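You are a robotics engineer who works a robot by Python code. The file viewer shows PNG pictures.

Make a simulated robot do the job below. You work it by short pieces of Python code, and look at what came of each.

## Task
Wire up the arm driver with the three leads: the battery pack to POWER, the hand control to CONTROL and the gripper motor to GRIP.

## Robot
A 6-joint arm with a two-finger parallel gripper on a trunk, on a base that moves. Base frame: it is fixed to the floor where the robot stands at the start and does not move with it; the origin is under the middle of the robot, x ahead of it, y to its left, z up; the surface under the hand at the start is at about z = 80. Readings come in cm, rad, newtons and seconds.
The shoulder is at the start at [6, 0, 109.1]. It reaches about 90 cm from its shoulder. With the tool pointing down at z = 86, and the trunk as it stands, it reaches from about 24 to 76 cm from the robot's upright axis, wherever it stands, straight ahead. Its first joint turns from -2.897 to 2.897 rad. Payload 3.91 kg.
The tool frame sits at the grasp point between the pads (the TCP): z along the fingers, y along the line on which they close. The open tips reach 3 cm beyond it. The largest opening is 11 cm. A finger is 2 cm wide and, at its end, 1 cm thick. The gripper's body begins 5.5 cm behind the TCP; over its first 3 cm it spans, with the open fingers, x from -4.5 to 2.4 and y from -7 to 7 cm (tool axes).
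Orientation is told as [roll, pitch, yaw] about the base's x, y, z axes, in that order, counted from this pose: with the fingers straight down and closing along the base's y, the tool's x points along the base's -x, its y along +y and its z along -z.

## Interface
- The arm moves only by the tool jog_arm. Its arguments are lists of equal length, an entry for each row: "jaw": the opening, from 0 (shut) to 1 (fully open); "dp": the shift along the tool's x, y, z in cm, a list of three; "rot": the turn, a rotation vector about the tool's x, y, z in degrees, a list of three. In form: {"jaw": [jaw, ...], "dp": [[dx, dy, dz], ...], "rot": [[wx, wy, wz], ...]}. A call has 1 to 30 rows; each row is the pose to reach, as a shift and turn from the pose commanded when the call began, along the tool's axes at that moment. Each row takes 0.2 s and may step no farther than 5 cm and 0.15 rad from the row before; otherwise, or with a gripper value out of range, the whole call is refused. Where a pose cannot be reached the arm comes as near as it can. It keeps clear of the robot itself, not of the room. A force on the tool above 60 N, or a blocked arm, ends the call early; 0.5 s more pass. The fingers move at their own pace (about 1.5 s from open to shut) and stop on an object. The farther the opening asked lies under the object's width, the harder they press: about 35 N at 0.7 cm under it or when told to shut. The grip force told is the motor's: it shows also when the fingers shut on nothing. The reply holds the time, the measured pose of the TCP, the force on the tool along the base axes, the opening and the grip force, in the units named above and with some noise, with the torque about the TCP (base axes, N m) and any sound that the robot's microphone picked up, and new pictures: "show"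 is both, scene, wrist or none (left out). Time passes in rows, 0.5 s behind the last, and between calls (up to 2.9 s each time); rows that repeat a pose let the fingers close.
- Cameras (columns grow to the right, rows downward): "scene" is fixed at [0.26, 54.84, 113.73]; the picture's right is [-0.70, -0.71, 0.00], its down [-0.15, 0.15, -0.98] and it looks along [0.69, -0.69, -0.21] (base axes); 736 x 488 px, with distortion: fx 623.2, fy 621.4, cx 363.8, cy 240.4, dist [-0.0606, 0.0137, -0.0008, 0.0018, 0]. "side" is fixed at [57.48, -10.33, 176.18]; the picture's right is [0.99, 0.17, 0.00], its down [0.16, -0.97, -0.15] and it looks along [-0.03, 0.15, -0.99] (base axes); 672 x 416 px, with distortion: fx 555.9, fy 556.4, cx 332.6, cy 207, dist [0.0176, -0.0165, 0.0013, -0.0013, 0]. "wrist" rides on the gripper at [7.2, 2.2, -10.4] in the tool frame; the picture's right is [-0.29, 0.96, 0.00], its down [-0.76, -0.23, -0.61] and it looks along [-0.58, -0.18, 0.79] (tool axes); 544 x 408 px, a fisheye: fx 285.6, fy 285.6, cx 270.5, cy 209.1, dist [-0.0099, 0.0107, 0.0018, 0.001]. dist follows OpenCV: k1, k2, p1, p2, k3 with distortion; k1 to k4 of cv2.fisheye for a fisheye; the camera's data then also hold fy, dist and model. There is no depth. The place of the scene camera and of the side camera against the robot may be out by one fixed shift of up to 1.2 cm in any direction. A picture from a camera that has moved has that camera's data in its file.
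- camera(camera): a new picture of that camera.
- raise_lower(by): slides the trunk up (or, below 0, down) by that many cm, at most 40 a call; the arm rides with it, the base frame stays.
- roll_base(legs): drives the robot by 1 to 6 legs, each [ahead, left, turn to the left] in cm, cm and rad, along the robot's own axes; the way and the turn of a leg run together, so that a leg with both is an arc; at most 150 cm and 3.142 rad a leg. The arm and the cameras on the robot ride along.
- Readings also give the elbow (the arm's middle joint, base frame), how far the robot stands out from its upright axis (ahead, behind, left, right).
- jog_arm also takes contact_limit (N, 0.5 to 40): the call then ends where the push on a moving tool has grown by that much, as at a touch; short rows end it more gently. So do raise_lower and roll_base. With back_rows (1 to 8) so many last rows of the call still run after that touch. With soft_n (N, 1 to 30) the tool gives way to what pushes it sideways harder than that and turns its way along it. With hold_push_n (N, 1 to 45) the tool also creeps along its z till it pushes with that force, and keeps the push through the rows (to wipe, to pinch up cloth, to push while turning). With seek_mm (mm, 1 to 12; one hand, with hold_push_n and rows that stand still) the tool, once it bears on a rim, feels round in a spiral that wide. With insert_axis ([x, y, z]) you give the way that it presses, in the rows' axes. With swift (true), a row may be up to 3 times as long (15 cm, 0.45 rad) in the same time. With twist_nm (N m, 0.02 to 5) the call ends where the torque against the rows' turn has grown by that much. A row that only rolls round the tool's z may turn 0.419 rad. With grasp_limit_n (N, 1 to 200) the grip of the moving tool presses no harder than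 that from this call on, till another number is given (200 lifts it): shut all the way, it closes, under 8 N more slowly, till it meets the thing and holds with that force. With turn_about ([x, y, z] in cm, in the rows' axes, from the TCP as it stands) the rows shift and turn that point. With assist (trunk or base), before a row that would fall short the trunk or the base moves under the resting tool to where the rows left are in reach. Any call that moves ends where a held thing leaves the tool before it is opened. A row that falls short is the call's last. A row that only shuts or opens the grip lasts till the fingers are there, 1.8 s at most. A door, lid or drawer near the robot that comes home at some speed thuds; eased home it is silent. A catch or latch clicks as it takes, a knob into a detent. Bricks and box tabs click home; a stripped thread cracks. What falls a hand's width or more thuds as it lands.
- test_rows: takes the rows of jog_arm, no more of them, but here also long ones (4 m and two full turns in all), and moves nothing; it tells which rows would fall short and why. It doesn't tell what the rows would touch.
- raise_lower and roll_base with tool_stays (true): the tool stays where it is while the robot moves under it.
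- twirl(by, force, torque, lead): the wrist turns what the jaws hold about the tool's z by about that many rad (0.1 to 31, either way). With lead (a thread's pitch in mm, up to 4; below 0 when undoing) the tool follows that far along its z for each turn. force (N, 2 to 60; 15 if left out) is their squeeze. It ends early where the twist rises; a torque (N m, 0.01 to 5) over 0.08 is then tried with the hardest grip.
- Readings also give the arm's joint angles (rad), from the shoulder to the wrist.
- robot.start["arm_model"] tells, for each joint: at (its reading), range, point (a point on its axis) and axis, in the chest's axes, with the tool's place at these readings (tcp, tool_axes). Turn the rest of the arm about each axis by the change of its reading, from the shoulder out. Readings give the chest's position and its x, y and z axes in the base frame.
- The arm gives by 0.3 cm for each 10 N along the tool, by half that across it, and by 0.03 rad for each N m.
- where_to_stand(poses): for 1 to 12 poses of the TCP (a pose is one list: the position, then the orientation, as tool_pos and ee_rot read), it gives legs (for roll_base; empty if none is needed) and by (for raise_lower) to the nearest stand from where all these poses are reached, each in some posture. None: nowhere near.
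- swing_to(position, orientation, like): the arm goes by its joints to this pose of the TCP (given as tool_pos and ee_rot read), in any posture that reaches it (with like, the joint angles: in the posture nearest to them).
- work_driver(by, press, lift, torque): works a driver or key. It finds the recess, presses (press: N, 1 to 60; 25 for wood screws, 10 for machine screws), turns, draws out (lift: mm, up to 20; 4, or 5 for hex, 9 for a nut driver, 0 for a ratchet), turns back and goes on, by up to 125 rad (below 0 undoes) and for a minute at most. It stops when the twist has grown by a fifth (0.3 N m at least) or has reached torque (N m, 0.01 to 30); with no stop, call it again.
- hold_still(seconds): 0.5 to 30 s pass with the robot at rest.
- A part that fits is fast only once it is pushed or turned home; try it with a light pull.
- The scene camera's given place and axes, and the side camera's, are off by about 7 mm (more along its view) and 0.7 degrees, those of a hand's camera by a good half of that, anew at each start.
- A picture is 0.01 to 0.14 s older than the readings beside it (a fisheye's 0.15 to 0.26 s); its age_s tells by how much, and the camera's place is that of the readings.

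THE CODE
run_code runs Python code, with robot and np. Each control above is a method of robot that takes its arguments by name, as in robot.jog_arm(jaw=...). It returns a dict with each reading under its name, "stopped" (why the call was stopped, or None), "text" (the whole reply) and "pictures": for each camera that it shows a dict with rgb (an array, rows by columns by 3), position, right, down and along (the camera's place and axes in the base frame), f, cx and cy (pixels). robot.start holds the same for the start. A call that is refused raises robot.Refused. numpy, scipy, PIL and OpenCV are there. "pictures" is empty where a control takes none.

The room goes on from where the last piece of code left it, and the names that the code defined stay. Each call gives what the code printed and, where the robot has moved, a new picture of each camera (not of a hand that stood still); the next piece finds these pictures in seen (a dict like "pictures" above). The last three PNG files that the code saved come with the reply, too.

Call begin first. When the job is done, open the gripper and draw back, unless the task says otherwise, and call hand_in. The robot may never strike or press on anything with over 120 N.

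Request:
begin()

```text
The code runs in /workdir/runs/start0.
time: 0.0
tool_pos: [38.13, -24.75, 109.56]
ee_rot: [-0.001, -0.001, 0.001]
ft_force: [0.0, -0.5, 0.2]
torque: [0.0, 0.01, -0.01]
opening: 11.01
finger_force: 0.1
joint angles: [0.658, 0.36, 0.0, 1.552, 0.0, 1.23, -0.656]
elbow: [13.97, -6.22, 144.18]
trunk travel left (down, up): [-53.1, 5.9]
robot x, y, heading: [0.27, -0.17, -0.004]
stands out: [43.7, 29.6, 29.6, 31.8]
chest position: [0.03, 0.07, 109.03]
chest axes: [[1.0, 0.0, -0.0004], [0.0, 1.0, 0.0001], [0.0004, -0.0001, 1.0]]
at 0 s; pictures: scene, wrist, side
```

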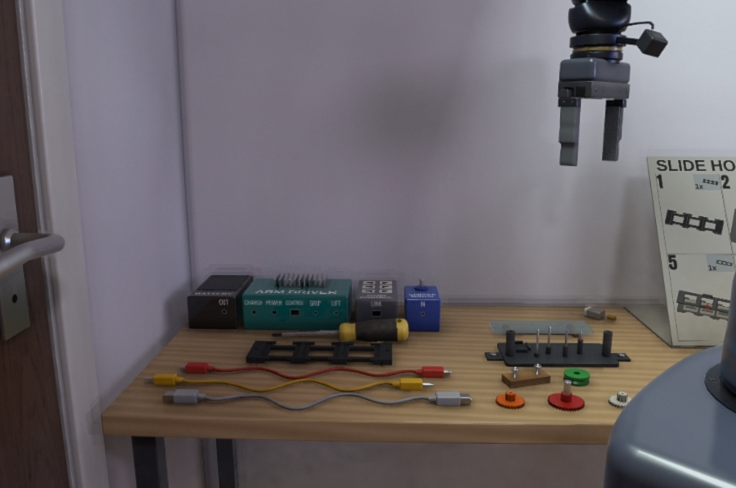

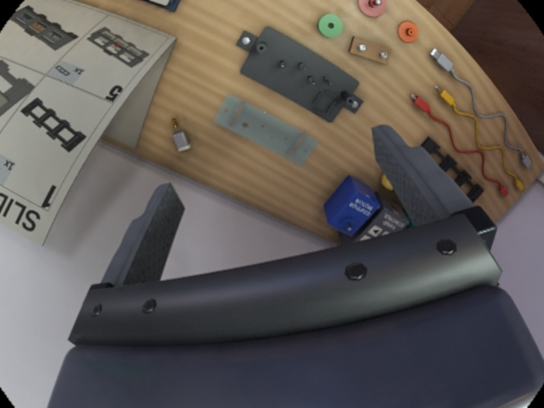

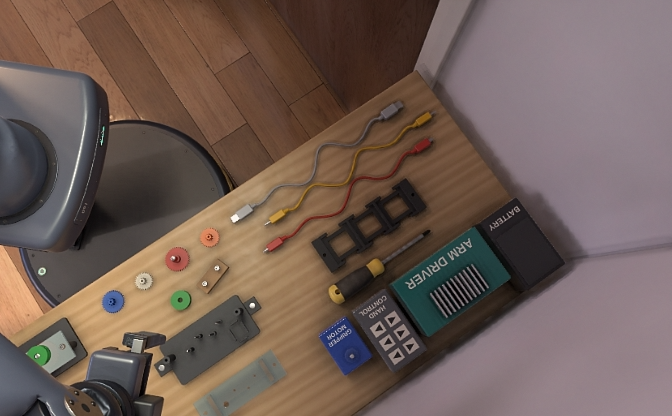

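```python
import cv2, json
from PIL import Image
print(robot.start.keys())
for k,v in robot.start.items():
    if k!='pictures': print(k, v)
for k,p in robot.start['pictures'].items():
    print(k,{a:b for a,b in p.items() if a!='rgb'})
def save(name, rgb, box=None, s=1):
    im=Image.fromarray(rgb)
    if box: im=im.crop(box)
    im=im.resize((int(im.width*s),int(im.height*s)),Image.BICUBIC)
    im.save(name)
P=robot.start['pictures']
save('a.png',P['scene']['rgb'],(130,250,490,430),4)
save('b.png',P['side']['rgb'],(210,70,600,400),3)
```

```text
dict_keys(['stopped', 'text', 'time', 'tool_pos', 'ee_rot', 'ft_force', 'torque', 'opening', 'finger_force', 'joint angles', 'elbow', 'trunk travel left (down, up)', 'robot x, y, heading', 'stands out', 'chest position', 'chest axes', 'pictures', 'arm_model'])
stopped None
text time: 0.0
tool_pos: [38.13, -24.75, 109.56]
ee_rot: [-0.001, -0.001, 0.001]
ft_force: [0.0, -0.5, 0.2]
torque: [0.0, 0.01, -0.01]
opening: 11.01
finger_force: 0.1
joint angles: [0.658, 0.36, 0.0, 1.552, 0.0, 1.23, -0.656]
elbow: [13.97, -6.22, 144.18]
trunk travel left (down, up): [-53.1, 5.9]
robot x, y, heading: [0.27, -0.17, -0.004]
stands out: [43.7, 29.6, 29.6, 31.8]
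chest position: [0.03, 0.07, 109.03]
chest axes: [[1.0, 0.0, -0.0004], [0.0, 1.0, 0.0001], [0.0004, -0.0001, 1.0]]
time 0.0
tool_pos [38.13, -24.75, 109.56]
ee_rot [-0.001, -0.001, 0.001]
ft_force [0.0, -0.5, 0.2]
torque [0.0, 0.01, -0.01]
opening 11.01
finger_force 0.1
joint angles [0.658, 0.36, 0.0, 1.552, 0.0, 1.23, -0.656]
elbow [13.97, -6.22, 144.18]
trunk travel left (down, up) [-53.1, 5.9]
robot x, y, heading [0.27, -0.17, -0.004]
stands out [43.7, 29.6, 29.6, 31.8]
chest position [0.03, 0.07, 109.03]
chest axes [[1.0, 0.0, -0.0004], [0.0, 1.0, 0.0001], [0.0004, -0.0001, 1.0]]
arm_model {'at': [0.65712, 0.35954, 0.0, 1.55212, 0.0, 1.22993, -0.65712], 'range': [[-2.86234, 2.86234], [-1.46608, 2.05949], [0.0, 0.0], [0.03491, 2.6529], [-2.86234, 2.86234], [-2.00713, 2.00713], [-3.00197, 3.00197]], 'point': [[5.97, 0.01, -16.54], [5.96, 0.01, 0.02], [9.0, -2.34, 10.24], [13.86, -6.1, 35.15], [21.09, -11.68, 28.73], [38.14, -24.83, 21.1], [38.15, -24.83, 14.1]], 'axis': [[0.0004, -0.0001, -1.0], [0.6109, 0.7917, 0.0002], [0.0, 0.0, 0.0], [0.6109, 0.7917, 0.0002], [0.7463, -0.5758, -0.334], [0.6109, 0.7917, 0.0001], [0.0004, -0.0001, -1.0]], 'slides': [False, False, False, False, False, False, False], 'tcp': [38.15, -24.83, 0.6], 'tool_axes': [[-1.0, 0.0, -0.0004], [0.0, 1.0, -0.0001], [0.0004, -0.0001, -1.0]]}
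scene {'position': array([  0.26,  54.84, 113.73]), 'right': array([-0.7049, -0.7093,  0.    ]), 'down': array([-0.148,  0.147, -0.978]), 'along': array([ 0.6937, -0.6894, -0.2086]), 'f': 623.2, 'cx': 363.8, 'cy': 240.4, 'fy': 621.4, 'dist': array([-0.0606,  0.0137, -0.0008,  0.0018,  0.    ]), 'model': 'radial', 'age_s': 0.078}
wrist {'position': array([ 31.1 , -22.65, 120.11]), 'right': array([0.2895, 0.9572, 0.0011]), 'down': array([ 0.7593, -0.2304,  0.6086]), 'along': array([ 0.5828, -0.1753, -0.7935]), 'f': 285.6, 'cx': 270.5, 'cy': 209.1, 'fy': 285.6, 'dist': array([-0.0099,  0.0107,  0.0018,  0.001 ]), 'model': 'fisheye', 'age_s': 0.242}
side {'position': array([ 57.48, -10.33, 176.18]), 'right': array([0.9862, 0.1657, 0.    ]), 'down': array([ 0.1638, -0.9747, -0.1519]), 'along': array([-0.0252,  0.1498, -0.9884]), 'f': 555.9, 'cx': 332.6, 'cy': 207.0, 'fy': 556.4, 'dist': array([ 0.0176, -0.0165,  0.0013, -0.0013,  0.    ]), 'model': 'radial', 'age_s': 0.09}
at 0 s; pictures: a.png, b.png
```

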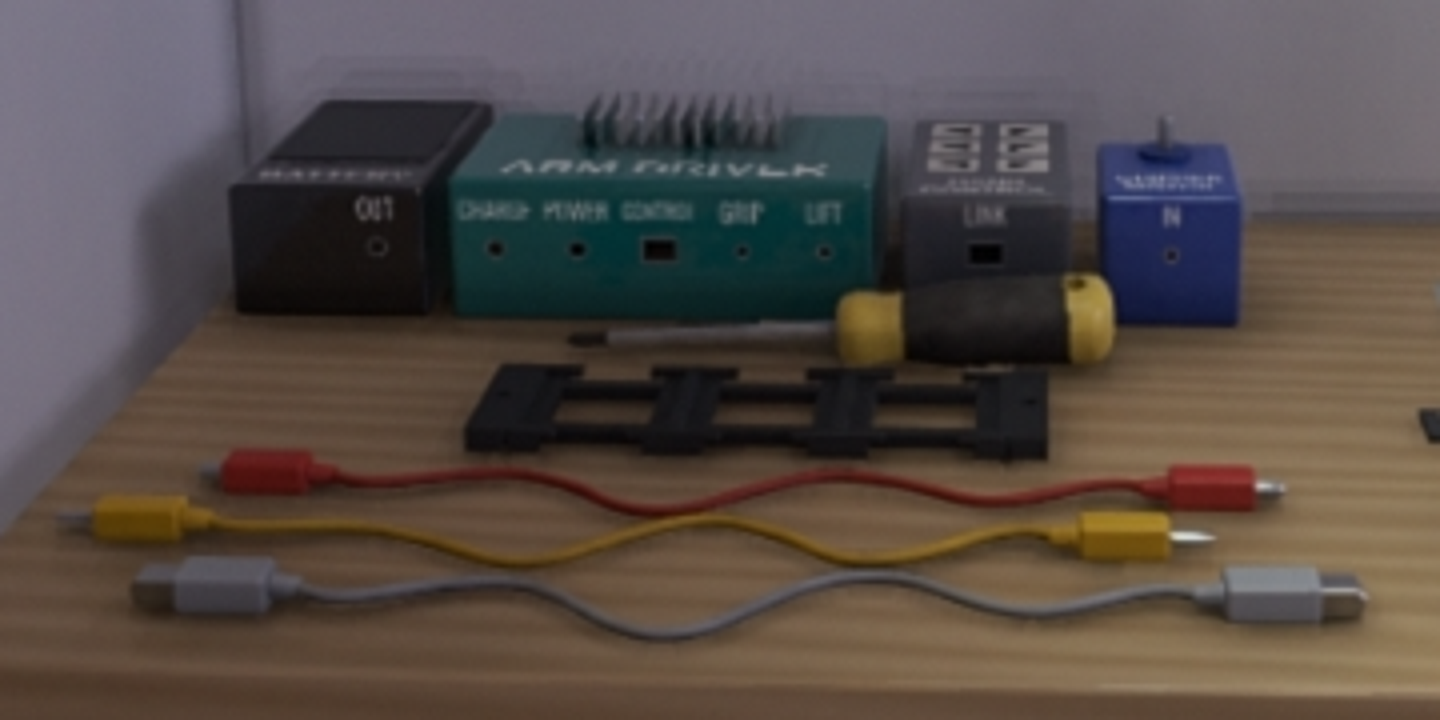

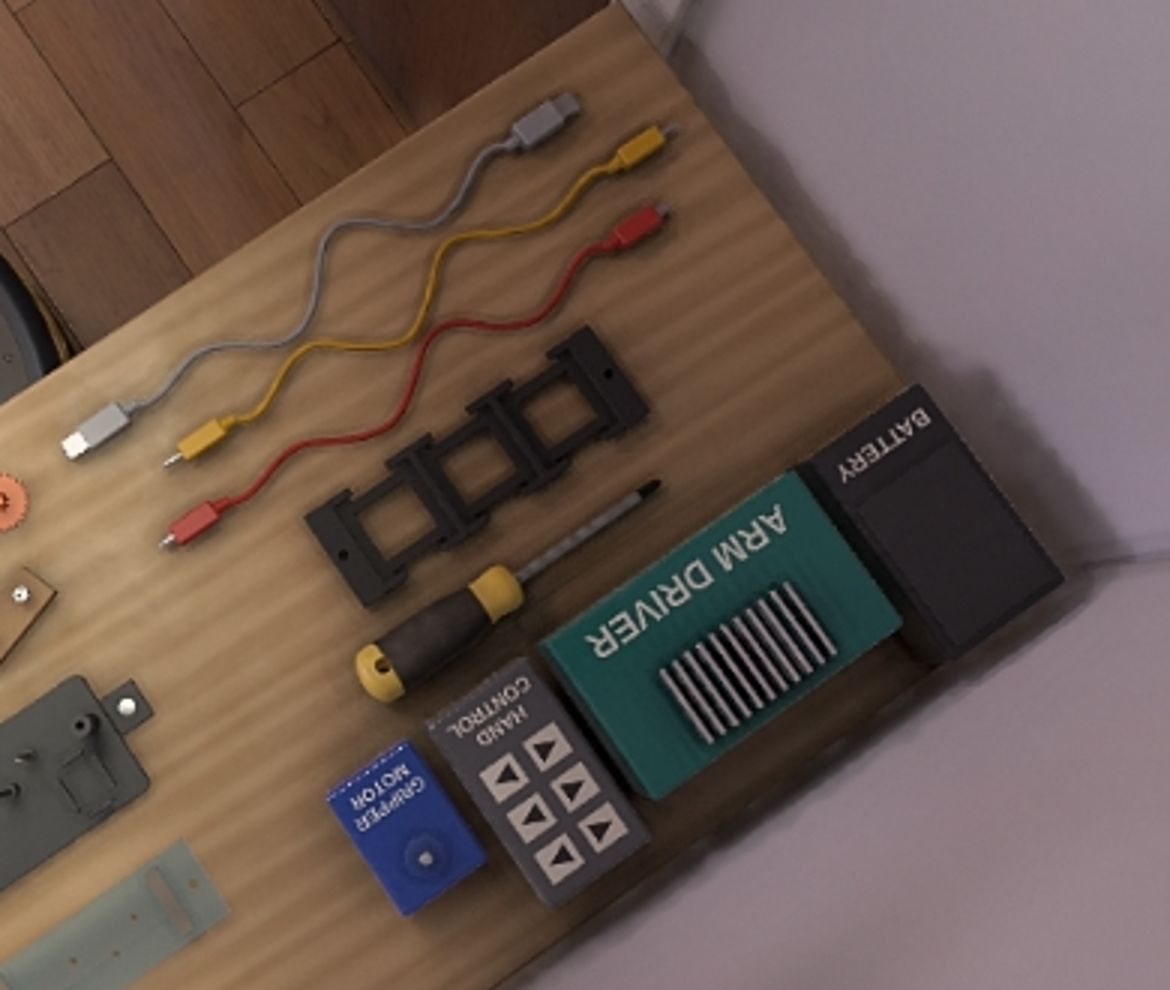

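```python
from scipy.spatial.transform import Rotation as Rot
np.set_printoptions(precision=3,suppress=True,linewidth=150)
def camR(c): return np.array([c['right'],c['down'],c['along']],float)
def camK(c): return np.array([[c['f'],0,c['cx']],[0,c.get('fy',c['f']),c['cy']],[0,0,1.]])
def ray(c,uv):
    p=np.array(uv,float).reshape(-1,1,2)
    if c['model']=='fisheye': n=cv2.fisheye.undistortPoints(p,camK(c),np.array(c['dist'],float))
    else: n=cv2.undistortPoints(p,camK(c),np.array(c['dist'],float))
    n=n.reshape(-1,2); d=np.c_[n,np.ones(len(n))]@camR(c)
    d/=np.linalg.norm(d,axis=1)[:,None]
    return d[0] if np.ndim(uv)==1 else d
def proj(c,X):
    X=np.array(X,float); Y=(X.reshape(-1,3)-c['position'])@camR(c).T
    if c['model']=='fisheye':
        r=np.hypot(Y[:,0],Y[:,1]); th=np.arctan2(r,Y[:,2]); k=c['dist']
        td=th*(1+k[0]*th**2+k[1]*th**4+k[2]*th**6+k[3]*th**8)
        s=td/np.maximum(r,1e-9)
        uv=np.c_[c['f']*Y[:,0]*s+c['cx'],c['fy']*Y[:,1]*s+c['cy']]
    else:
        uv=cv2.projectPoints(Y.reshape(-1,1,3),np.zeros(3),np.zeros(3),camK(c),np.array(c['dist'],float))[0].reshape(-1,2)
    return uv[0] if X.ndim==1 else uv
def onz(c,uv,z):
    d=ray(c,uv); return c['position']+d*(z-c['position'][2])/d[2]
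def tri(obs):
    A=np.zeros((3,3)); b=np.zeros(3)
    for c,uv in obs:
        d=ray(c,uv); M=np.eye(3)-np.outer(d,d); A+=M; b+=M@c['position']
    X=np.linalg.solve(A,b)
    return X,[np.linalg.norm(proj(c,X)-uv) for c,uv in obs]
S=P['scene'];D=P['side']
sa=lambda x,y:(130+x/4-.375,250+y/4-.375)
sb=lambda x,y:(210+x/3-.33,70+y/3-.33)
pairs={'redL':((268,470),(638,226)),'redR':((1210,485),(194,522)),'yelL':((140,515),(640,148)),'yelR':((1124,534),(202,440)),'gryL':((222,580),(540,122)),'gryR':((1272,588),(104,424)),
'batTL':((232,186),(918,384)),'drvTL':((452,180),(792,471)),'drvTR':((872,182),(541,641)),'motTL':((1100,198),(408,741)),'motTR':((1242,198),(326,796)),'sdtip':((570,340),(660,484)),'shaft':((1165,120),(425,859))}
for k,(a,b) in pairs.items():
    print(k,tri([(S,sa(*a)),(D,sb(*b))]))
```

```text
redL (array([68.752, 17.517, 80.942]), [np.float64(1.0356977662537579), np.float64(0.7851855517439096)])
redR (array([46.433, -3.661, 80.883]), [np.float64(1.8980284247247823), np.float64(1.3971787259325708)])
yelL (array([68.22 , 22.254, 81.021]), [np.float64(0.6754201544696776), np.float64(0.4967502611876572)])
yelR (array([46.001,  1.05 , 80.881]), [np.float64(1.7447138709384857), np.float64(1.2117415279631154)])
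gryL (array([62.137, 22.807, 81.155]), [np.float64(0.7174333452629085), np.float64(0.4959240374741935)])
gryR (array([40.326,  1.025, 81.053]), [np.float64(2.137272399590182), np.float64(1.4150579615060686)])
batTL (array([84.604,  9.748, 85.449]), [np.float64(1.8913428623939907), np.float64(1.7920479861377168)])
drvTL (array([78.316,  3.801, 85.775]), [np.float64(1.604478600181366), np.float64(1.5229733090027926)])
drvTR (array([66.34 , -7.356, 85.863]), [np.float64(0.04875289499696214), np.float64(0.059446570192629555)])
motTL (array([ 60.255, -13.677,  85.181]), [np.float64(0.6291670474412361), np.float64(0.5866425866755152)])
motTR (array([ 56.356, -17.274,  85.251]), [np.float64(0.10784703308372405), np.float64(0.09368119532794444)])
sdtip (array([72.229,  2.744, 80.589]), [np.float64(0.5402479955277779), np.float64(0.4840091103249465)])
shaft (array([ 62.007, -19.439,  86.784]), [np.float64(0.19130210798763048), np.float64(0.189424154686564)])
at 0 s; pictures: none, as the robot has not moved
```

```python
TH=np.radians(43.7)
u=np.array([np.cos(TH),np.sin(TH),0]); n=np.array([-np.sin(TH),np.cos(TH),0]); ez=np.array([0,0,1.])
BM=np.array([u,n,ez])
toB=lambda p: np.array(p)@BM.T
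frB=lambda q: np.array(q,float)@BM
def onN(c,uv,N):
    d=ray(c,uv); return c['position']+d*(N-c['position']@n)/(d@n)
for k,a in {'OUT':(377,247),'CHARGE':(495,248),'POWER':(577,249),'CONTROL':(659,250),'GRIP':(742,251),'LIFT':(824,252),'LINK':(986,254),'IN':(1171,256),'drvbot':(660,318),'batbot':(330,313),'motbot':(1170,324)}.items():
    print(k,toB(onN(S,sa(*a),-51.35)))
for k,a in {'edgeL':(617,0),'edge':(0,404),'leftedge':(905,385),'back':(520,985),'back2':(900,700)}.items():
    print(k,toB(onz(D,sb(*a),80)))
# wall corner: intersection of the two vertical planes
d1=ray(S,(188,240));d2=ray(D,(600,253))
A=np.c_[d1[:2],-d2[:2]]; t=np.linalg.solve(A,D['position'][:2]-S['position'][:2]); print('corner',toB(S['position']+t[0]*d1))
for k,a in {'hA':(364,665),'hB':(505,588),'hC':(390,700),'hD':(515,615)}.items(): print(k,toB(onz(D,sb(*a),81.4)))
for k,a in {'f1':(304,516),'f2':(368,607),'f3':(650,410),'f4':(588,325)}.items(): print(k,toB(onz(D,sb(*a),81)))
print('handle top',toB(onN(S,sa(1000,275),-47.5)),toB(onN(S,sa(1000,365),-47.5)))
print(toB(S['position']),toB(D['position']),toB(robot.start['tool_pos']))
save('a.png',S['rgb'],None,2);save('b.png',D['rgb'],None,2)
```

```text
OUT [ 62.053 -51.35   82.985]
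CHARGE [ 57.447 -51.35   83.002]
POWER [ 54.263 -51.35   82.998]
CONTROL [ 51.092 -51.35   82.993]
GRIP [ 47.892 -51.35   82.987]
LIFT [ 44.74  -51.35   82.979]
LINK [ 38.536 -51.35   82.956]
IN [ 31.475 -51.35   82.934]
drvbot [ 51.124 -51.35   80.223]
batbot [ 64.048 -51.35   80.255]
motbot [ 31.456 -51.35   80.179]
edgeL [ 69.363 -22.502  80.   ]
edge [ 25.196 -22.48   80.   ]
leftedge [ 69.566 -51.224  80.   ]
back [ 31.675 -66.137  80.   ]
back2 [ 58.409 -65.544  80.   ]
corner [ 71.349 -65.025  91.331]
hA [ 34.315 -46.856  81.4  ]
hB [ 43.324 -47.778  81.4  ]
hC [ 34.436 -49.273  81.4  ]
hD [ 42.925 -49.337  81.4  ]
f1 [ 36.192 -37.968  81.   ]
f2 [ 36.321 -44.296  81.   ]
f3 [ 56.139 -44.097  81.   ]
f4 [ 56.069 -38.004  81.   ]
handle top [ 37.999 -47.5    83.454] [ 37.981 -47.5    79.936]
[ 38.076  39.468 113.73 ] [ 34.419 -47.18  176.18 ] [ 10.467 -44.237 109.56 ]
at 0 s; pictures: a.png, b.png
```

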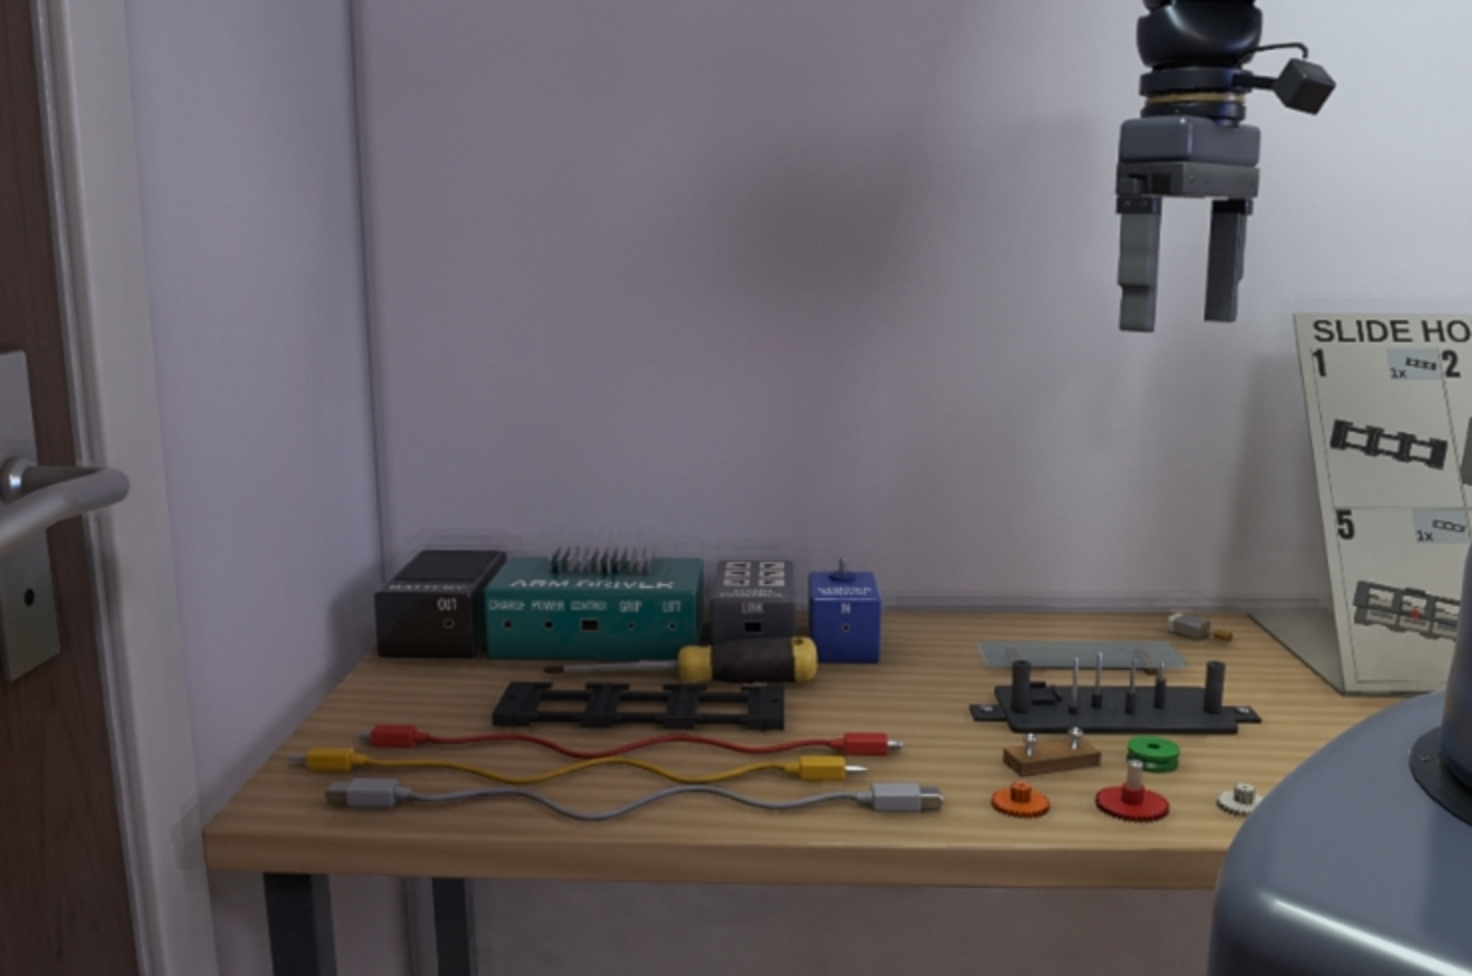

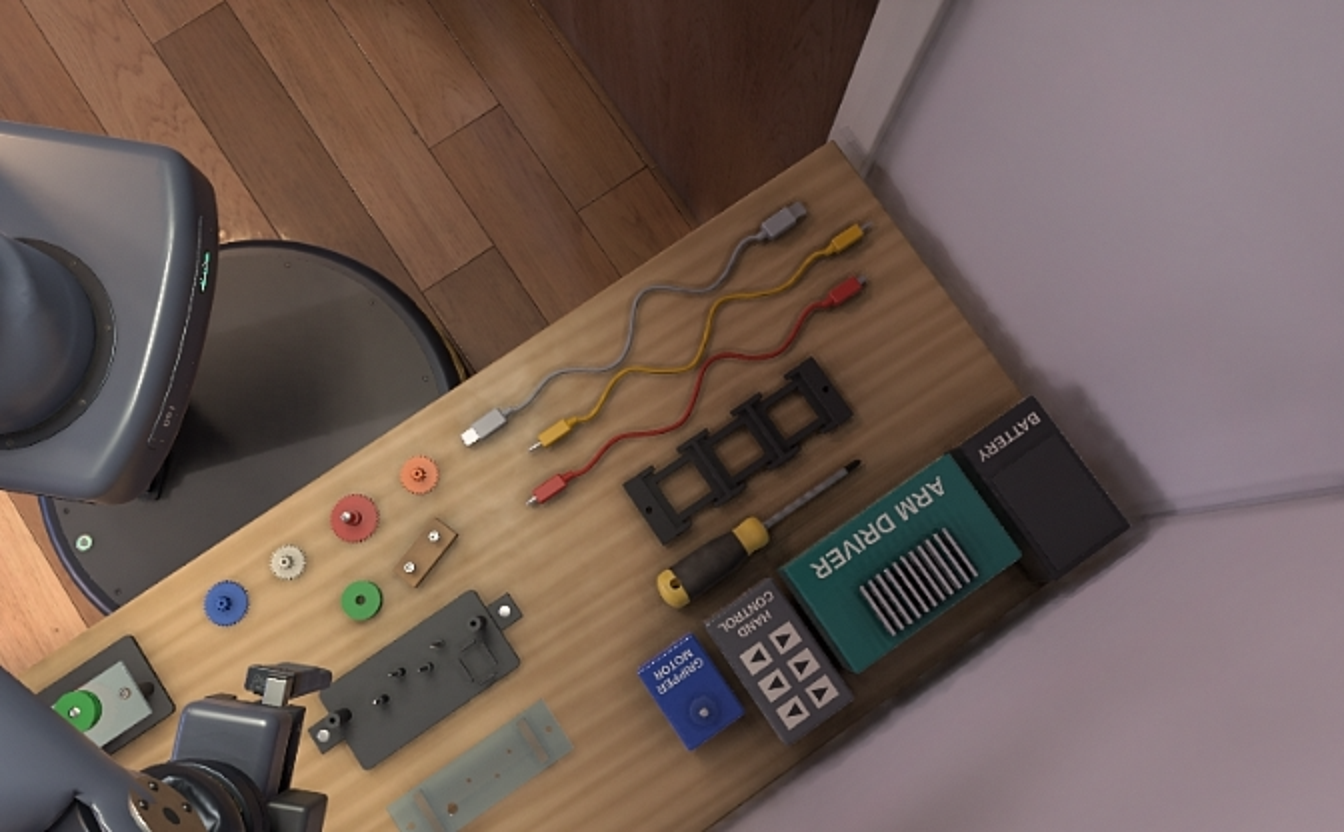

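```python
t=frB([20,1.2,0]); print(t)
r=robot.roll_base(legs=[[float(t[0]),float(t[1]),0]])
print(r['text'])
```

```text
[13.63  14.685  0.   ]
time: 1.8
tool_pos: [51.47, -10.29, 109.64]
ee_rot: [-0.001, 0.0, 0.001]
ft_force: [-0.5, 0.0, 0.6]
torque: [0.04, -0.01, 0.01]
opening: 11.01
finger_force: 0.2
joint angles: [0.658, 0.36, 0.0, 1.552, 0.0, 1.23, -0.658]
elbow: [27.3, 8.26, 144.32]
trunk travel left (down, up): [-53.1, 5.9]
robot x, y, heading: [12.96, 14.66, 0.002]
stands out: [43.7, 29.6, 29.6, 31.9]
chest position: [13.47, 14.48, 109.07]
chest axes: [[1.0, -0.0001, -0.0005], [0.0001, 1.0, 0.0], [0.0005, 0.0, 1.0]]
at 2 s; pictures: scene, wrist, side
```

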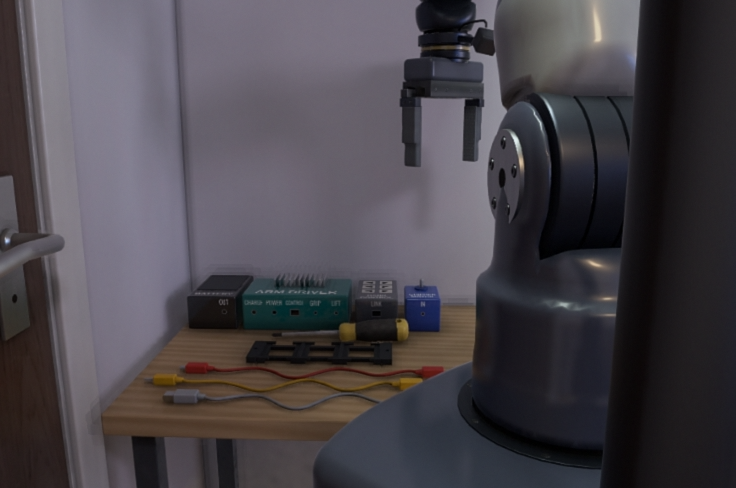

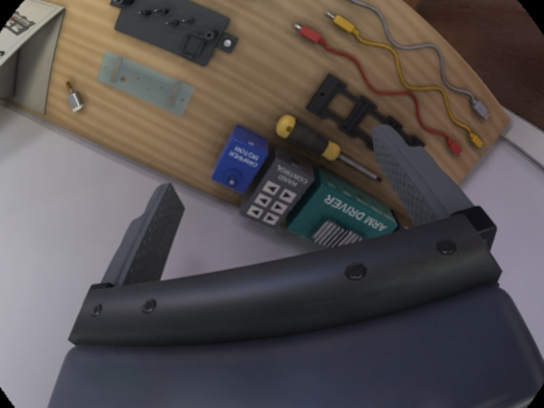

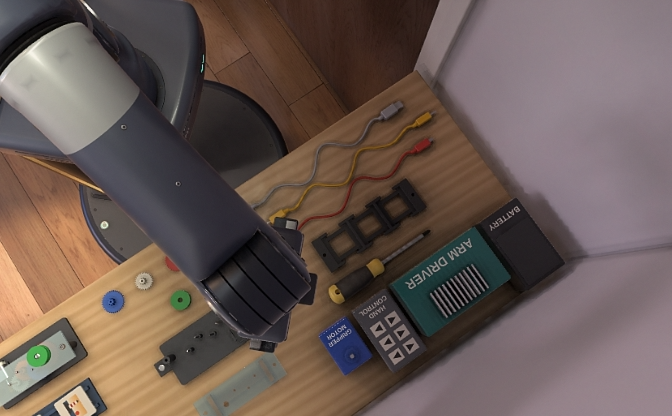

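```python
R0=np.diag([-1.,1,-1])
def Rmeas(r): return Rot.from_euler('xyz',r['ee_rot']).as_matrix()@R0
def Rb(psi,pitch=0,roll=0):
    # psi: direction of tool -x in bench frame (deg); pitch>0: nose (-x) down
    return Rot.from_euler('xyz',[roll,pitch,psi+np.degrees(TH)],degrees=True).as_matrix()@R0
class St: pass
st=St(); st.r=r; st.p=np.array(r['tool_pos']); st.R=Rmeas(r); st.jaw=1.0
def brief(r,tag=''):
    e=np.degrees(r['ee_rot'])
    print(tag,'B',toB(r['tool_pos']),'rpy',np.round([e[0],e[1],(e[2]-np.degrees(TH)+270)%360-270],2),'F',toB(r['ft_force']),'T',toB(r['torque']),'op',r['opening'],'gf',r['finger_force'],'stop',r['stopped'], [ (k,r[k]) for k in r if 'sound' in k or 'heard' in k])
def rows_to(wps,step=2.0,astep=0.12):
    # wps: list of (p_base,R,jaw)
    p,R=st.p,st.R; out=[]
    for (p1,R1,j) in wps:
        rv=Rot.from_matrix(R.T@R1).as_rotvec()
        k=int(max(1,np.ceil(np.linalg.norm(p1-p)/step-1e-6),np.ceil(np.linalg.norm(rv)/astep-1e-6)))
        for i in range(1,k+1):
            out.append((p+(p1-p)*i/k,R@Rot.from_rotvec(rv*i/k).as_matrix(),j))
        p,R=p1,R1
    return out
def rel(rows):
    return dict(jaw=[float(j) for _,_,j in rows],dp=[(st.R.T@(p-st.p)).tolist() for p,_,_ in rows],rot=[np.degrees(Rot.from_matrix(st.R.T@R).as_rotvec()).tolist() for _,R,_ in rows])
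def run_rows(rows,quiet=False,full=False,**kw):
    for i in range(0,len(rows),30):
        ch=rows[i:i+30]
        r=robot.jog_arm(**rel(ch),**kw); st.r=r
        st.p,st.R,st.jaw=ch[-1]
        if r['stopped'] or np.linalg.norm(np.array(r['tool_pos'])-st.p)>0.6:
            print('!! off by',toB(np.array(r['tool_pos'])-st.p)); 
            st.p=np.array(r['tool_pos']); 
            if Rot.from_matrix(st.R.T@Rmeas(r)).magnitude()>0.02: st.R=Rmeas(r)
            break
    if full: print(r['text'])
    if not quiet: brief(r)
    return r
def go(q=None,R=None,jaw=None,step=2.0,astep=0.12,hold=0,**kw):
    p=st.p if q is None else frB(q); R=st.R if R is None else R; jaw=st.jaw if jaw is None else jaw
    rows=rows_to([(p,R,jaw)],step,astep); rows+= [rows[-1]]*hold
    return run_rows(rows,**kw)
def here(): return toB(st.p)
def test(q,R):
    return robot.test_rows(**rel([(frB(q),R,st.jaw)]))['text']
shots={}
def shot(name,cam='wrist'):
    r=robot.camera(camera=cam); c=r['pictures'][cam]; shots[name]=c
    c['tp']=np.array(st.r['tool_pos']); c['tR']=Rmeas(st.r); c['cp']=st.p.copy(); c['cR']=st.R.copy()
    return c
print(test([45,-38,98],Rb(-90)))
r=go([45,-38,98],Rb(-90))
print(r['text'])
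rr=robot.camera(camera='wrist'); print(rr['text'],rr.keys())
```

```text
every row is in reach
 B [ 45.255 -38.157  98.15 ] rpy [ -0.23   0.06 -90.22] F [ 0.516 -0.908  0.5  ] T [ 0.057  0.001 -0.02 ] op 11.01 gf 0.0 stop None []
time: 4.9
tool_pos: [59.08, 3.68, 98.15]
ee_rot: [-0.004, 0.001, -0.812]
ft_force: [1.0, -0.3, 0.5]
torque: [0.04, 0.04, -0.02]
opening: 11.01
finger_force: 0.0
joint angles: [0.269, 0.55, 0.0, 1.686, -0.002, 0.906, 0.545]
elbow: [35.24, 10.31, 141.76]
joints allow a turn about the tool's z of: [2.443, -3.491]
trunk travel left (down, up): [-53.1, 5.9]
robot x, y, heading: [12.96, 14.66, 0.002]
stands out: [51.5, 29.6, 29.6, 29.6]
chest position: [13.49, 14.5, 109.07]
chest axes: [[1.0, -0.0001, -0.0006], [0.0001, 1.0, -0.0002], [0.0006, 0.0002, 1.0]]
taken dict_keys(['stopped', 'text', 'taken', 'pictures'])
at 5 s; pictures: scene, wrist, side
```

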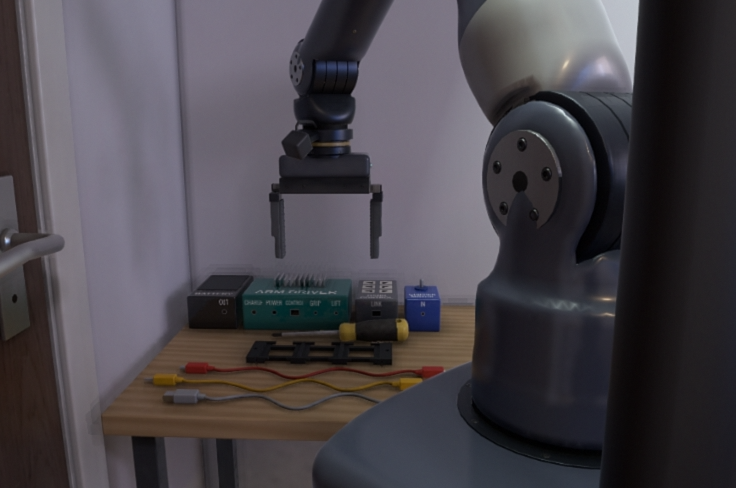

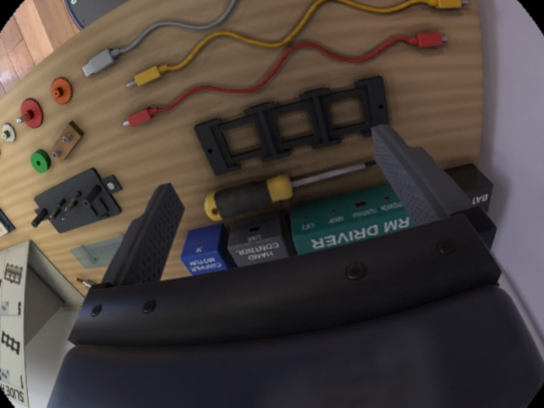

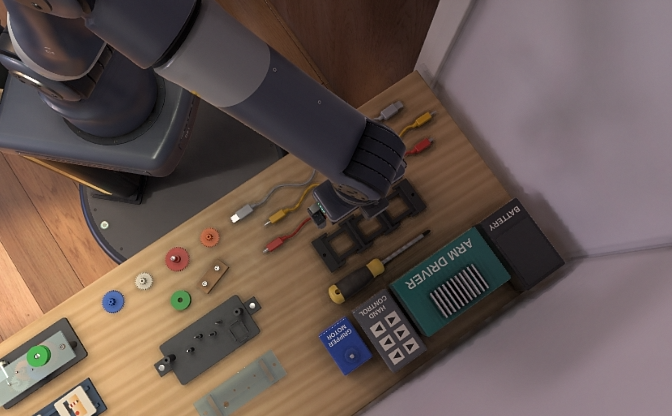

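```python
for i in range(4):
    r=robot.hold_still(seconds=0.5); brief(r)
st.r=r
def shot(name,cam='wrist',wait=True):
    if wait: st.r=robot.hold_still(seconds=0.5)
    r=robot.camera(camera=cam); c=r['pictures'][cam]; shots[name]=c
    c['tp']=np.array(st.r['tool_pos']); c['tR']=Rmeas(st.r); c['cp']=st.p.copy(); c['cR']=st.R.copy()
    return c
c=shot('v0')
print(c['tR'].T@(c['position']-c['tp']), c['tR'].T@camR(c).T)
print(test([50,-45,91],Rb(-90,-35)))
go([50,-45,91],Rb(-90,-35)); c=shot('v1'); print(st.r['text'])
print(c['tR'].T@(c['position']-c['tp']), c['tR'].T@camR(c).T)
def view(c,center,half=(8,5),s=60,ax=((-1,0,0),(0,0,-1))):
    # picture of a plane through center (bench coords), axes right,down
    a=np.array(ax[0],float);b=np.array(ax[1],float)
    W=int(2*half[0]*s);H=int(2*half[1]*s)
    gx,gy=np.meshgrid((np.arange(W)-W/2)/s,(np.arange(H)-H/2)/s)
    X=np.array(center,float)+gx[...,None]*a+gy[...,None]*b
    uv=proj(c,frB(X.reshape(-1,3))).reshape(H,W,2).astype(np.float32)
    return cv2.remap(c['rgb'],uv[...,0],uv[...,1],cv2.INTER_CUBIC)
def gam(im,g=0.6): return (255*(im/255.)**g).astype(np.uint8)
save('a.png',gam(view(c,[48,-51.35,83],(20,5),36)))
```

```text
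B [ 45.256 -38.171  98.15 ] rpy [ -0.23   0.06 -90.22] F [0.125 0.71  0.1  ] T [-0.     0.014  0.02 ] op 11.01 gf 0.1 stop None []
 B [ 45.248 -38.164  98.15 ] rpy [ -0.23   0.06 -90.22] F [-0.487 -0.365 -0.5  ] T [ 0.036 -0.006  0.03 ] op 11.01 gf 0.1 stop None []
 B [ 45.248 -38.164  98.15 ] rpy [ -0.23   0.06 -90.22] F [-0.619 -0.792  0.1  ] T [-0.028 -0.015  0.   ] op 11.01 gf 0.1 stop None []
 B [ 45.248 -38.164  98.15 ] rpy [ -0.23   0.06 -90.22] F [-0.141 -0.003  0.4  ] T [ 0.015 -0.028  0.02 ] op 11.01 gf 0.0 stop None []
[  7.189   2.067 -10.121] [[-0.291 -0.76  -0.582]
 [ 0.957 -0.232 -0.175]
 [-0.002 -0.607  0.794]]
every row is in reach
 B [ 50.081 -45.078  91.06 ] rpy [ -0.11 -34.55 -89.77] F [ 0.365 -0.487 -0.4  ] T [ 0.028  0.015 -0.01 ] op 11.01 gf 0.0 stop None []
time: 9.6
tool_pos: [67.34, 1.99, 91.09]
ee_rot: [-0.004, -0.605, -0.804]
ft_force: [0.5, 0.5, 0.5]
mean force: [0.11, 0.0, 0.15]
torque: [0.01, 0.01, -0.02]
opening: 11.01
finger_force: 0.0
joint angles: [0.105, 0.771, 0.0, 1.761, -1.271, 0.394, 1.854]
elbow: [42.43, 12.31, 137.19]
trunk travel left (down, up): [-53.1, 5.9]
robot x, y, heading: [12.96, 14.66, 0.002]
stands out: [60.3, 29.6, 29.6, 29.6]
chest position: [13.51, 14.51, 109.07]
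chest axes: [[1.0, -0.0001, -0.0008], [0.0001, 1.0, -0.0003], [0.0008, 0.0003, 1.0]]
[  7.297   2.178 -10.331] [[-0.289 -0.76  -0.582]
 [ 0.957 -0.232 -0.173]
 [-0.004 -0.607  0.794]]
at 10 s; pictures: scene, wrist, side, a.png
```

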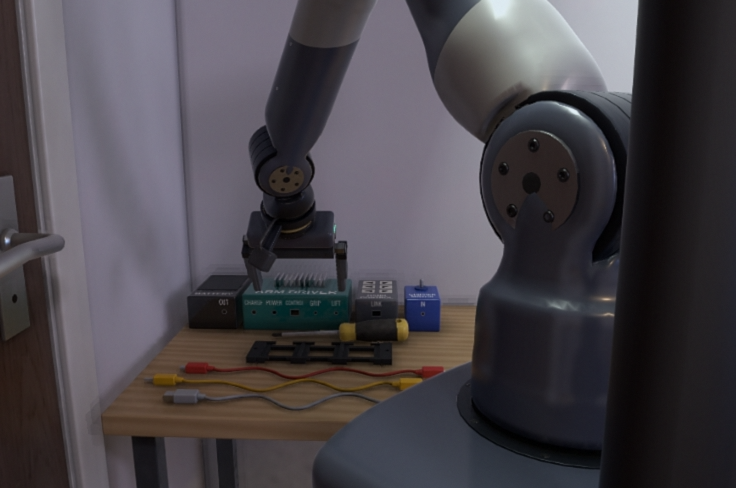

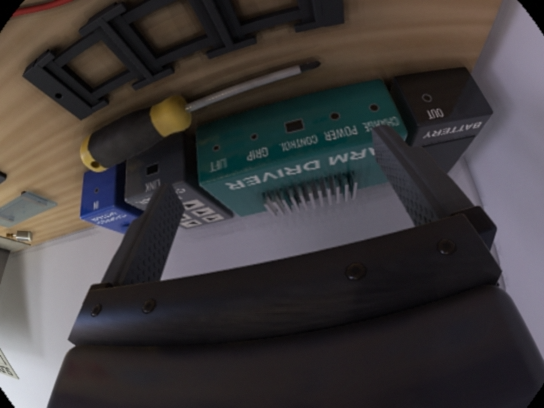

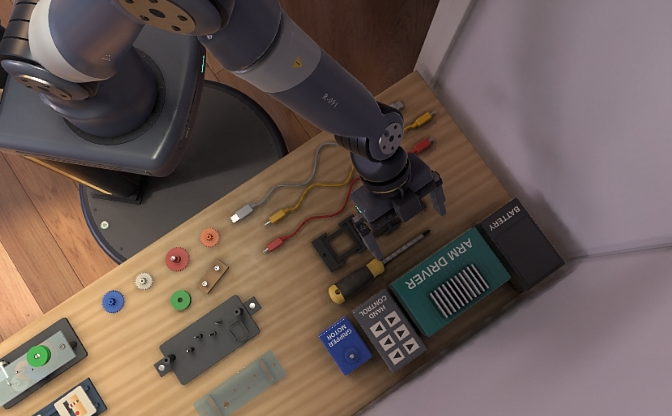

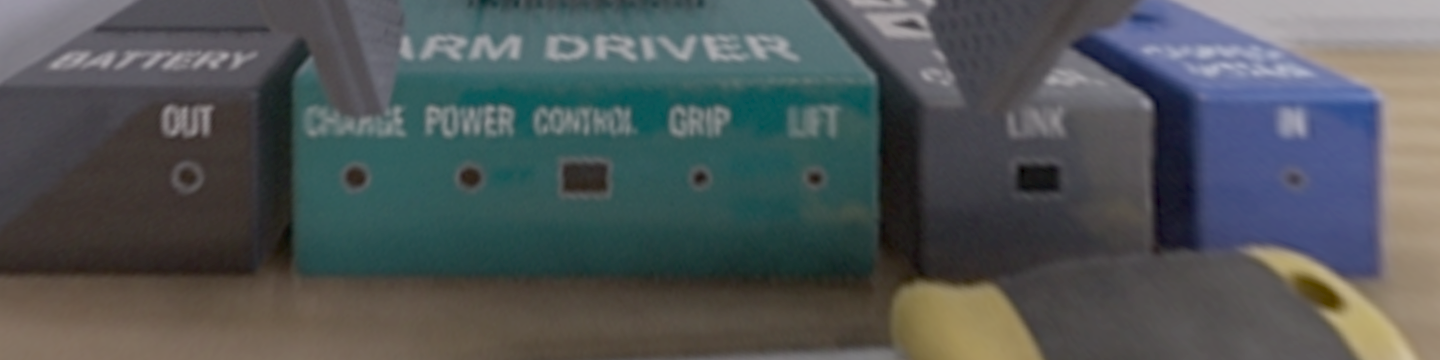

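```python
for i in range(3):
    c=shot('tmp'); print(c['position'],c['tp'],c['tR'].T@(c['position']-c['tp']), c['cR'].T@(c['position']-c['cp']))
poses=[([50,-43,87.5],Rb(-90,-50)),([40,-42,88.5],Rb(-90,-50)),([36,-44,90],Rb(-90,-30))]
for i,(q,R) in enumerate(poses):
    print(test(q,R))
```

```text
[60.7  12.08 95.44] [67.34  1.99 91.1 ] [  7.281   2.224 -10.333] [  7.117   2.23  -10.403]
[60.7  12.08 95.44] [67.34  1.99 91.09] [  7.276   2.224 -10.341] [  7.117   2.23  -10.403]
[60.7  12.08 95.44] [67.34  1.99 91.09] [  7.276   2.224 -10.341] [  7.117   2.23  -10.403]
every row is in reach
every row is in reach
every row is in reach
at 11 s; pictures: scene, wrist, side
```

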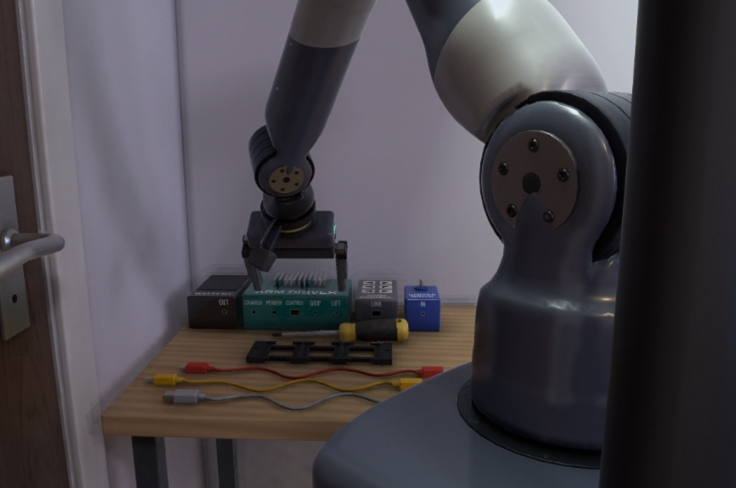

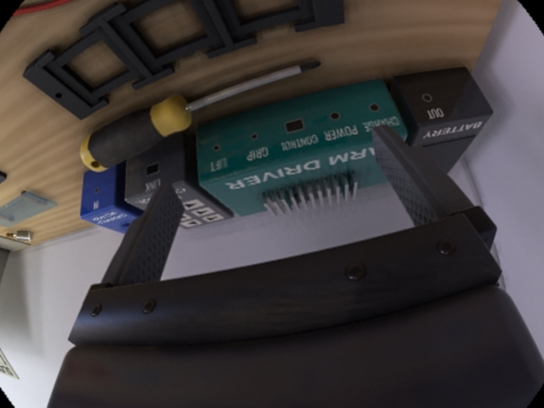

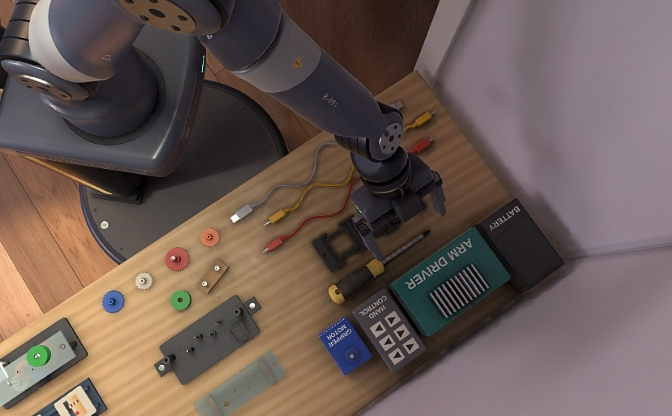

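```python
def avgshot(name,k=4):
    c=shot(name); acc=[c['rgb'].astype(float)]
    for i in range(k-1): acc.append(robot.camera(camera='wrist')['pictures']['wrist']['rgb'].astype(float))
    c['rgb']=np.mean(acc,0).round().astype(np.uint8); return c
go([49.5,-45,87],Rb(-90,-55)); c=avgshot('v2'); print(c['tR'].T@(c['position']-c['tp']), st.r['joint angles'])
a=gam(view(c,[52,-51.35,83],(7,2.5),100),0.5)
go([37,-44,88],Rb(-90,-55)); c=avgshot('v3'); print(c['tR'].T@(c['position']-c['tp']), st.r['joint angles'])
b=gam(view(c,[37,-51.35,83],(7,2.5),100),0.5)
save('a.png',np.vstack([a,b]))
```

```text
B [ 49.664 -45.108  87.09 ] rpy [  0.52 -55.   -90.63] F [0.352 0.079 0.2  ] T [ 0.    -0.014 -0.02 ] op 11.01 gf 0.0 stop None []
[  7.206   2.176 -10.445] [0.023, 0.981, 0.0, 1.855, -2.152, 0.764, 2.834]
!! off by [ 2.739 -0.407 -0.01 ]
 B [ 39.739 -44.407  87.99 ] rpy [ -0.86 -54.83 -89.71] F [ 0.622  0.651 -0.9  ] T [-0.008  0.021 -0.03 ] op 11.01 gf 0.1 stop None []
[  7.169   2.228 -10.42 ] [0.236, 0.922, 0.0, 2.065, -2.482, 0.833, 3.014]
at 15 s; pictures: scene, wrist, side, a.png
```

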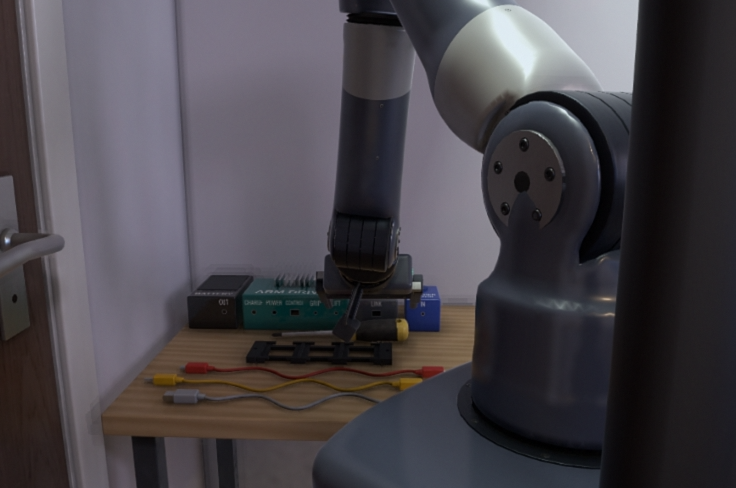

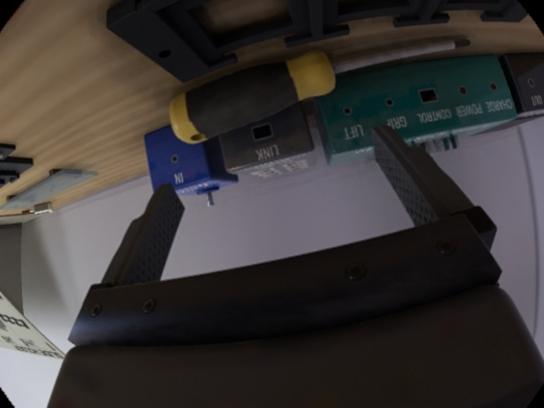

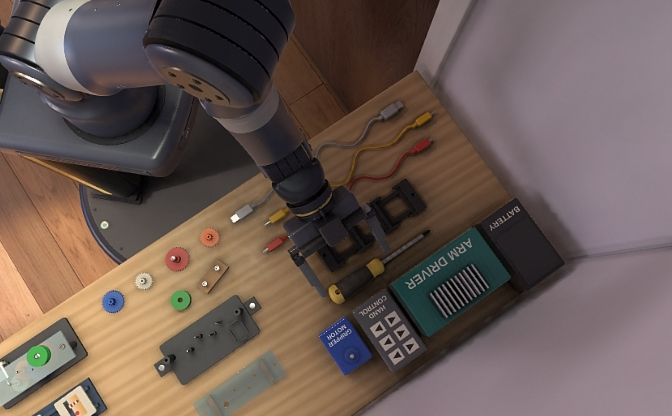

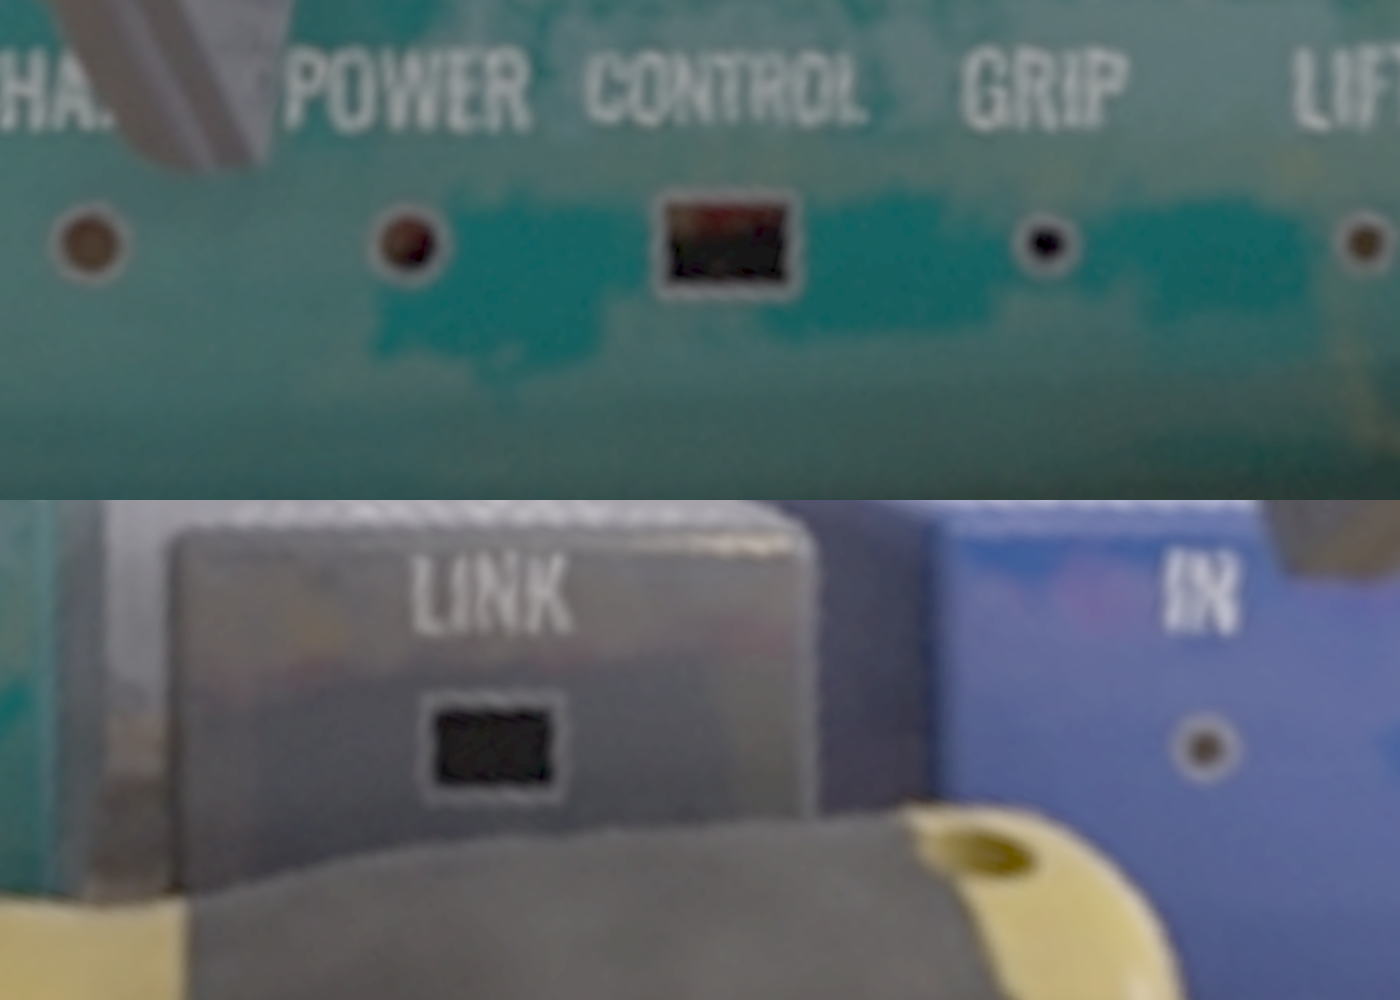

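```python
go([50,-44,88.5],Rb(-90,-50))
go([52,-44,92],Rb(-90,-30))
go([54,-44,91],Rb(-90,0)); print(st.r['joint angles'])
go([57,-47,88],Rb(-90,0)); shot('v4')
go([47,-47,88],Rb(-90,0)); shot('v5')
go([35,-47,88],Rb(-90,0)); shot('v6')
go([38,-42,92],Rb(-130,0)); shot('v7')
go([34,-32,88],Rb(-180,0)); shot('v8'); print(st.r['text'])
save('a.png',np.vstack([np.hstack([shots['v4']['rgb'],shots['v5']['rgb']]),np.hstack([shots['v6']['rgb'],shots['v7']['rgb']])]),None,1.3)
save('b.png',shots['v8']['rgb'],None,2.5)
```

```text
B [ 50.16  -44.199  88.46 ] rpy [ -1.03 -49.79 -89.36] F [ 0.135  0.286 -0.4  ] T [-0.008  0.021 -0.01 ] op 11.01 gf 0.0 stop None []
 B [ 52.088 -44.077  91.98 ] rpy [ -0.63 -29.62 -90.11] F [ 0.289 -0.276 -0.1  ] T [-0.05  0.02  0.  ] op 11.01 gf 0.1 stop None []
 B [ 54.163 -43.875  90.91 ] rpy [ -0.63   0.17 -90.34] F [-0.079  0.352  0.5  ] T [-0.008  0.021  0.   ] op 11.01 gf 0.2 stop None []
[0.175, 0.887, 0.0, 1.344, -0.009, 0.922, 0.642]
 B [ 57.064 -47.062  87.71 ] rpy [ -0.86   0.17 -90.17] F [-0.415 -0.434 -1.4  ] T [ 0.008 -0.035  0.01 ] op 11.01 gf 0.1 stop None []
 B [ 47.074 -46.921  87.84 ] rpy [ -0.57   0.11 -90.17] F [-0.424 -0.01  -0.2  ] T [0.014 0.    0.02 ] op 11.01 gf 0.0 stop None []
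 B [ 35.006 -46.842  88.05 ] rpy [ -0.57   0.11 -90.17] F [-0.072  0.069 -0.5  ] T [-0.035 -0.022  0.03 ] op 11.01 gf 0.2 stop None []
 B [ 37.988 -42.07   92.11 ] rpy [  -0.97   -0.11 -130.39] F [-0.352 -0.079 -0.4  ] T [0.035 0.022 0.   ] op 11.01 gf 0.1 stop None []
 B [ 34.185 -31.851  88.19 ] rpy [  -0.29   -0.57 -180.41] F [-0.204 -0.358 -0.4  ] T [ 0.    0.   -0.02] op 11.01 gf 0.3 stop None []
time: 28.9
tool_pos: [46.75, 0.58, 88.19]
ee_rot: [-0.005, -0.01, -2.384]
ft_force: [-0.3, -0.1, -0.3]
mean force: [-0.22, 0.34, 0.19]
torque: [0.0, -0.01, -0.02]
opening: 11.01
finger_force: 0.1
joint angles: [0.471, 0.63, 0.0, 2.065, -0.012, 0.456, 1.923]
elbow: [36.34, 5.94, 140.01]
trunk travel left (down, up): [-53.1, 5.9]
robot x, y, heading: [12.96, 14.66, 0.002]
stands out: [42.7, 29.6, 29.6, 29.6]
chest position: [13.43, 14.6, 109.12]
chest axes: [[1.0, -0.0002, -0.0005], [0.0002, 1.0, 0.0], [0.0005, 0.0, 1.0]]
at 29 s; pictures: scene, wrist, side, a.png, b.png
```

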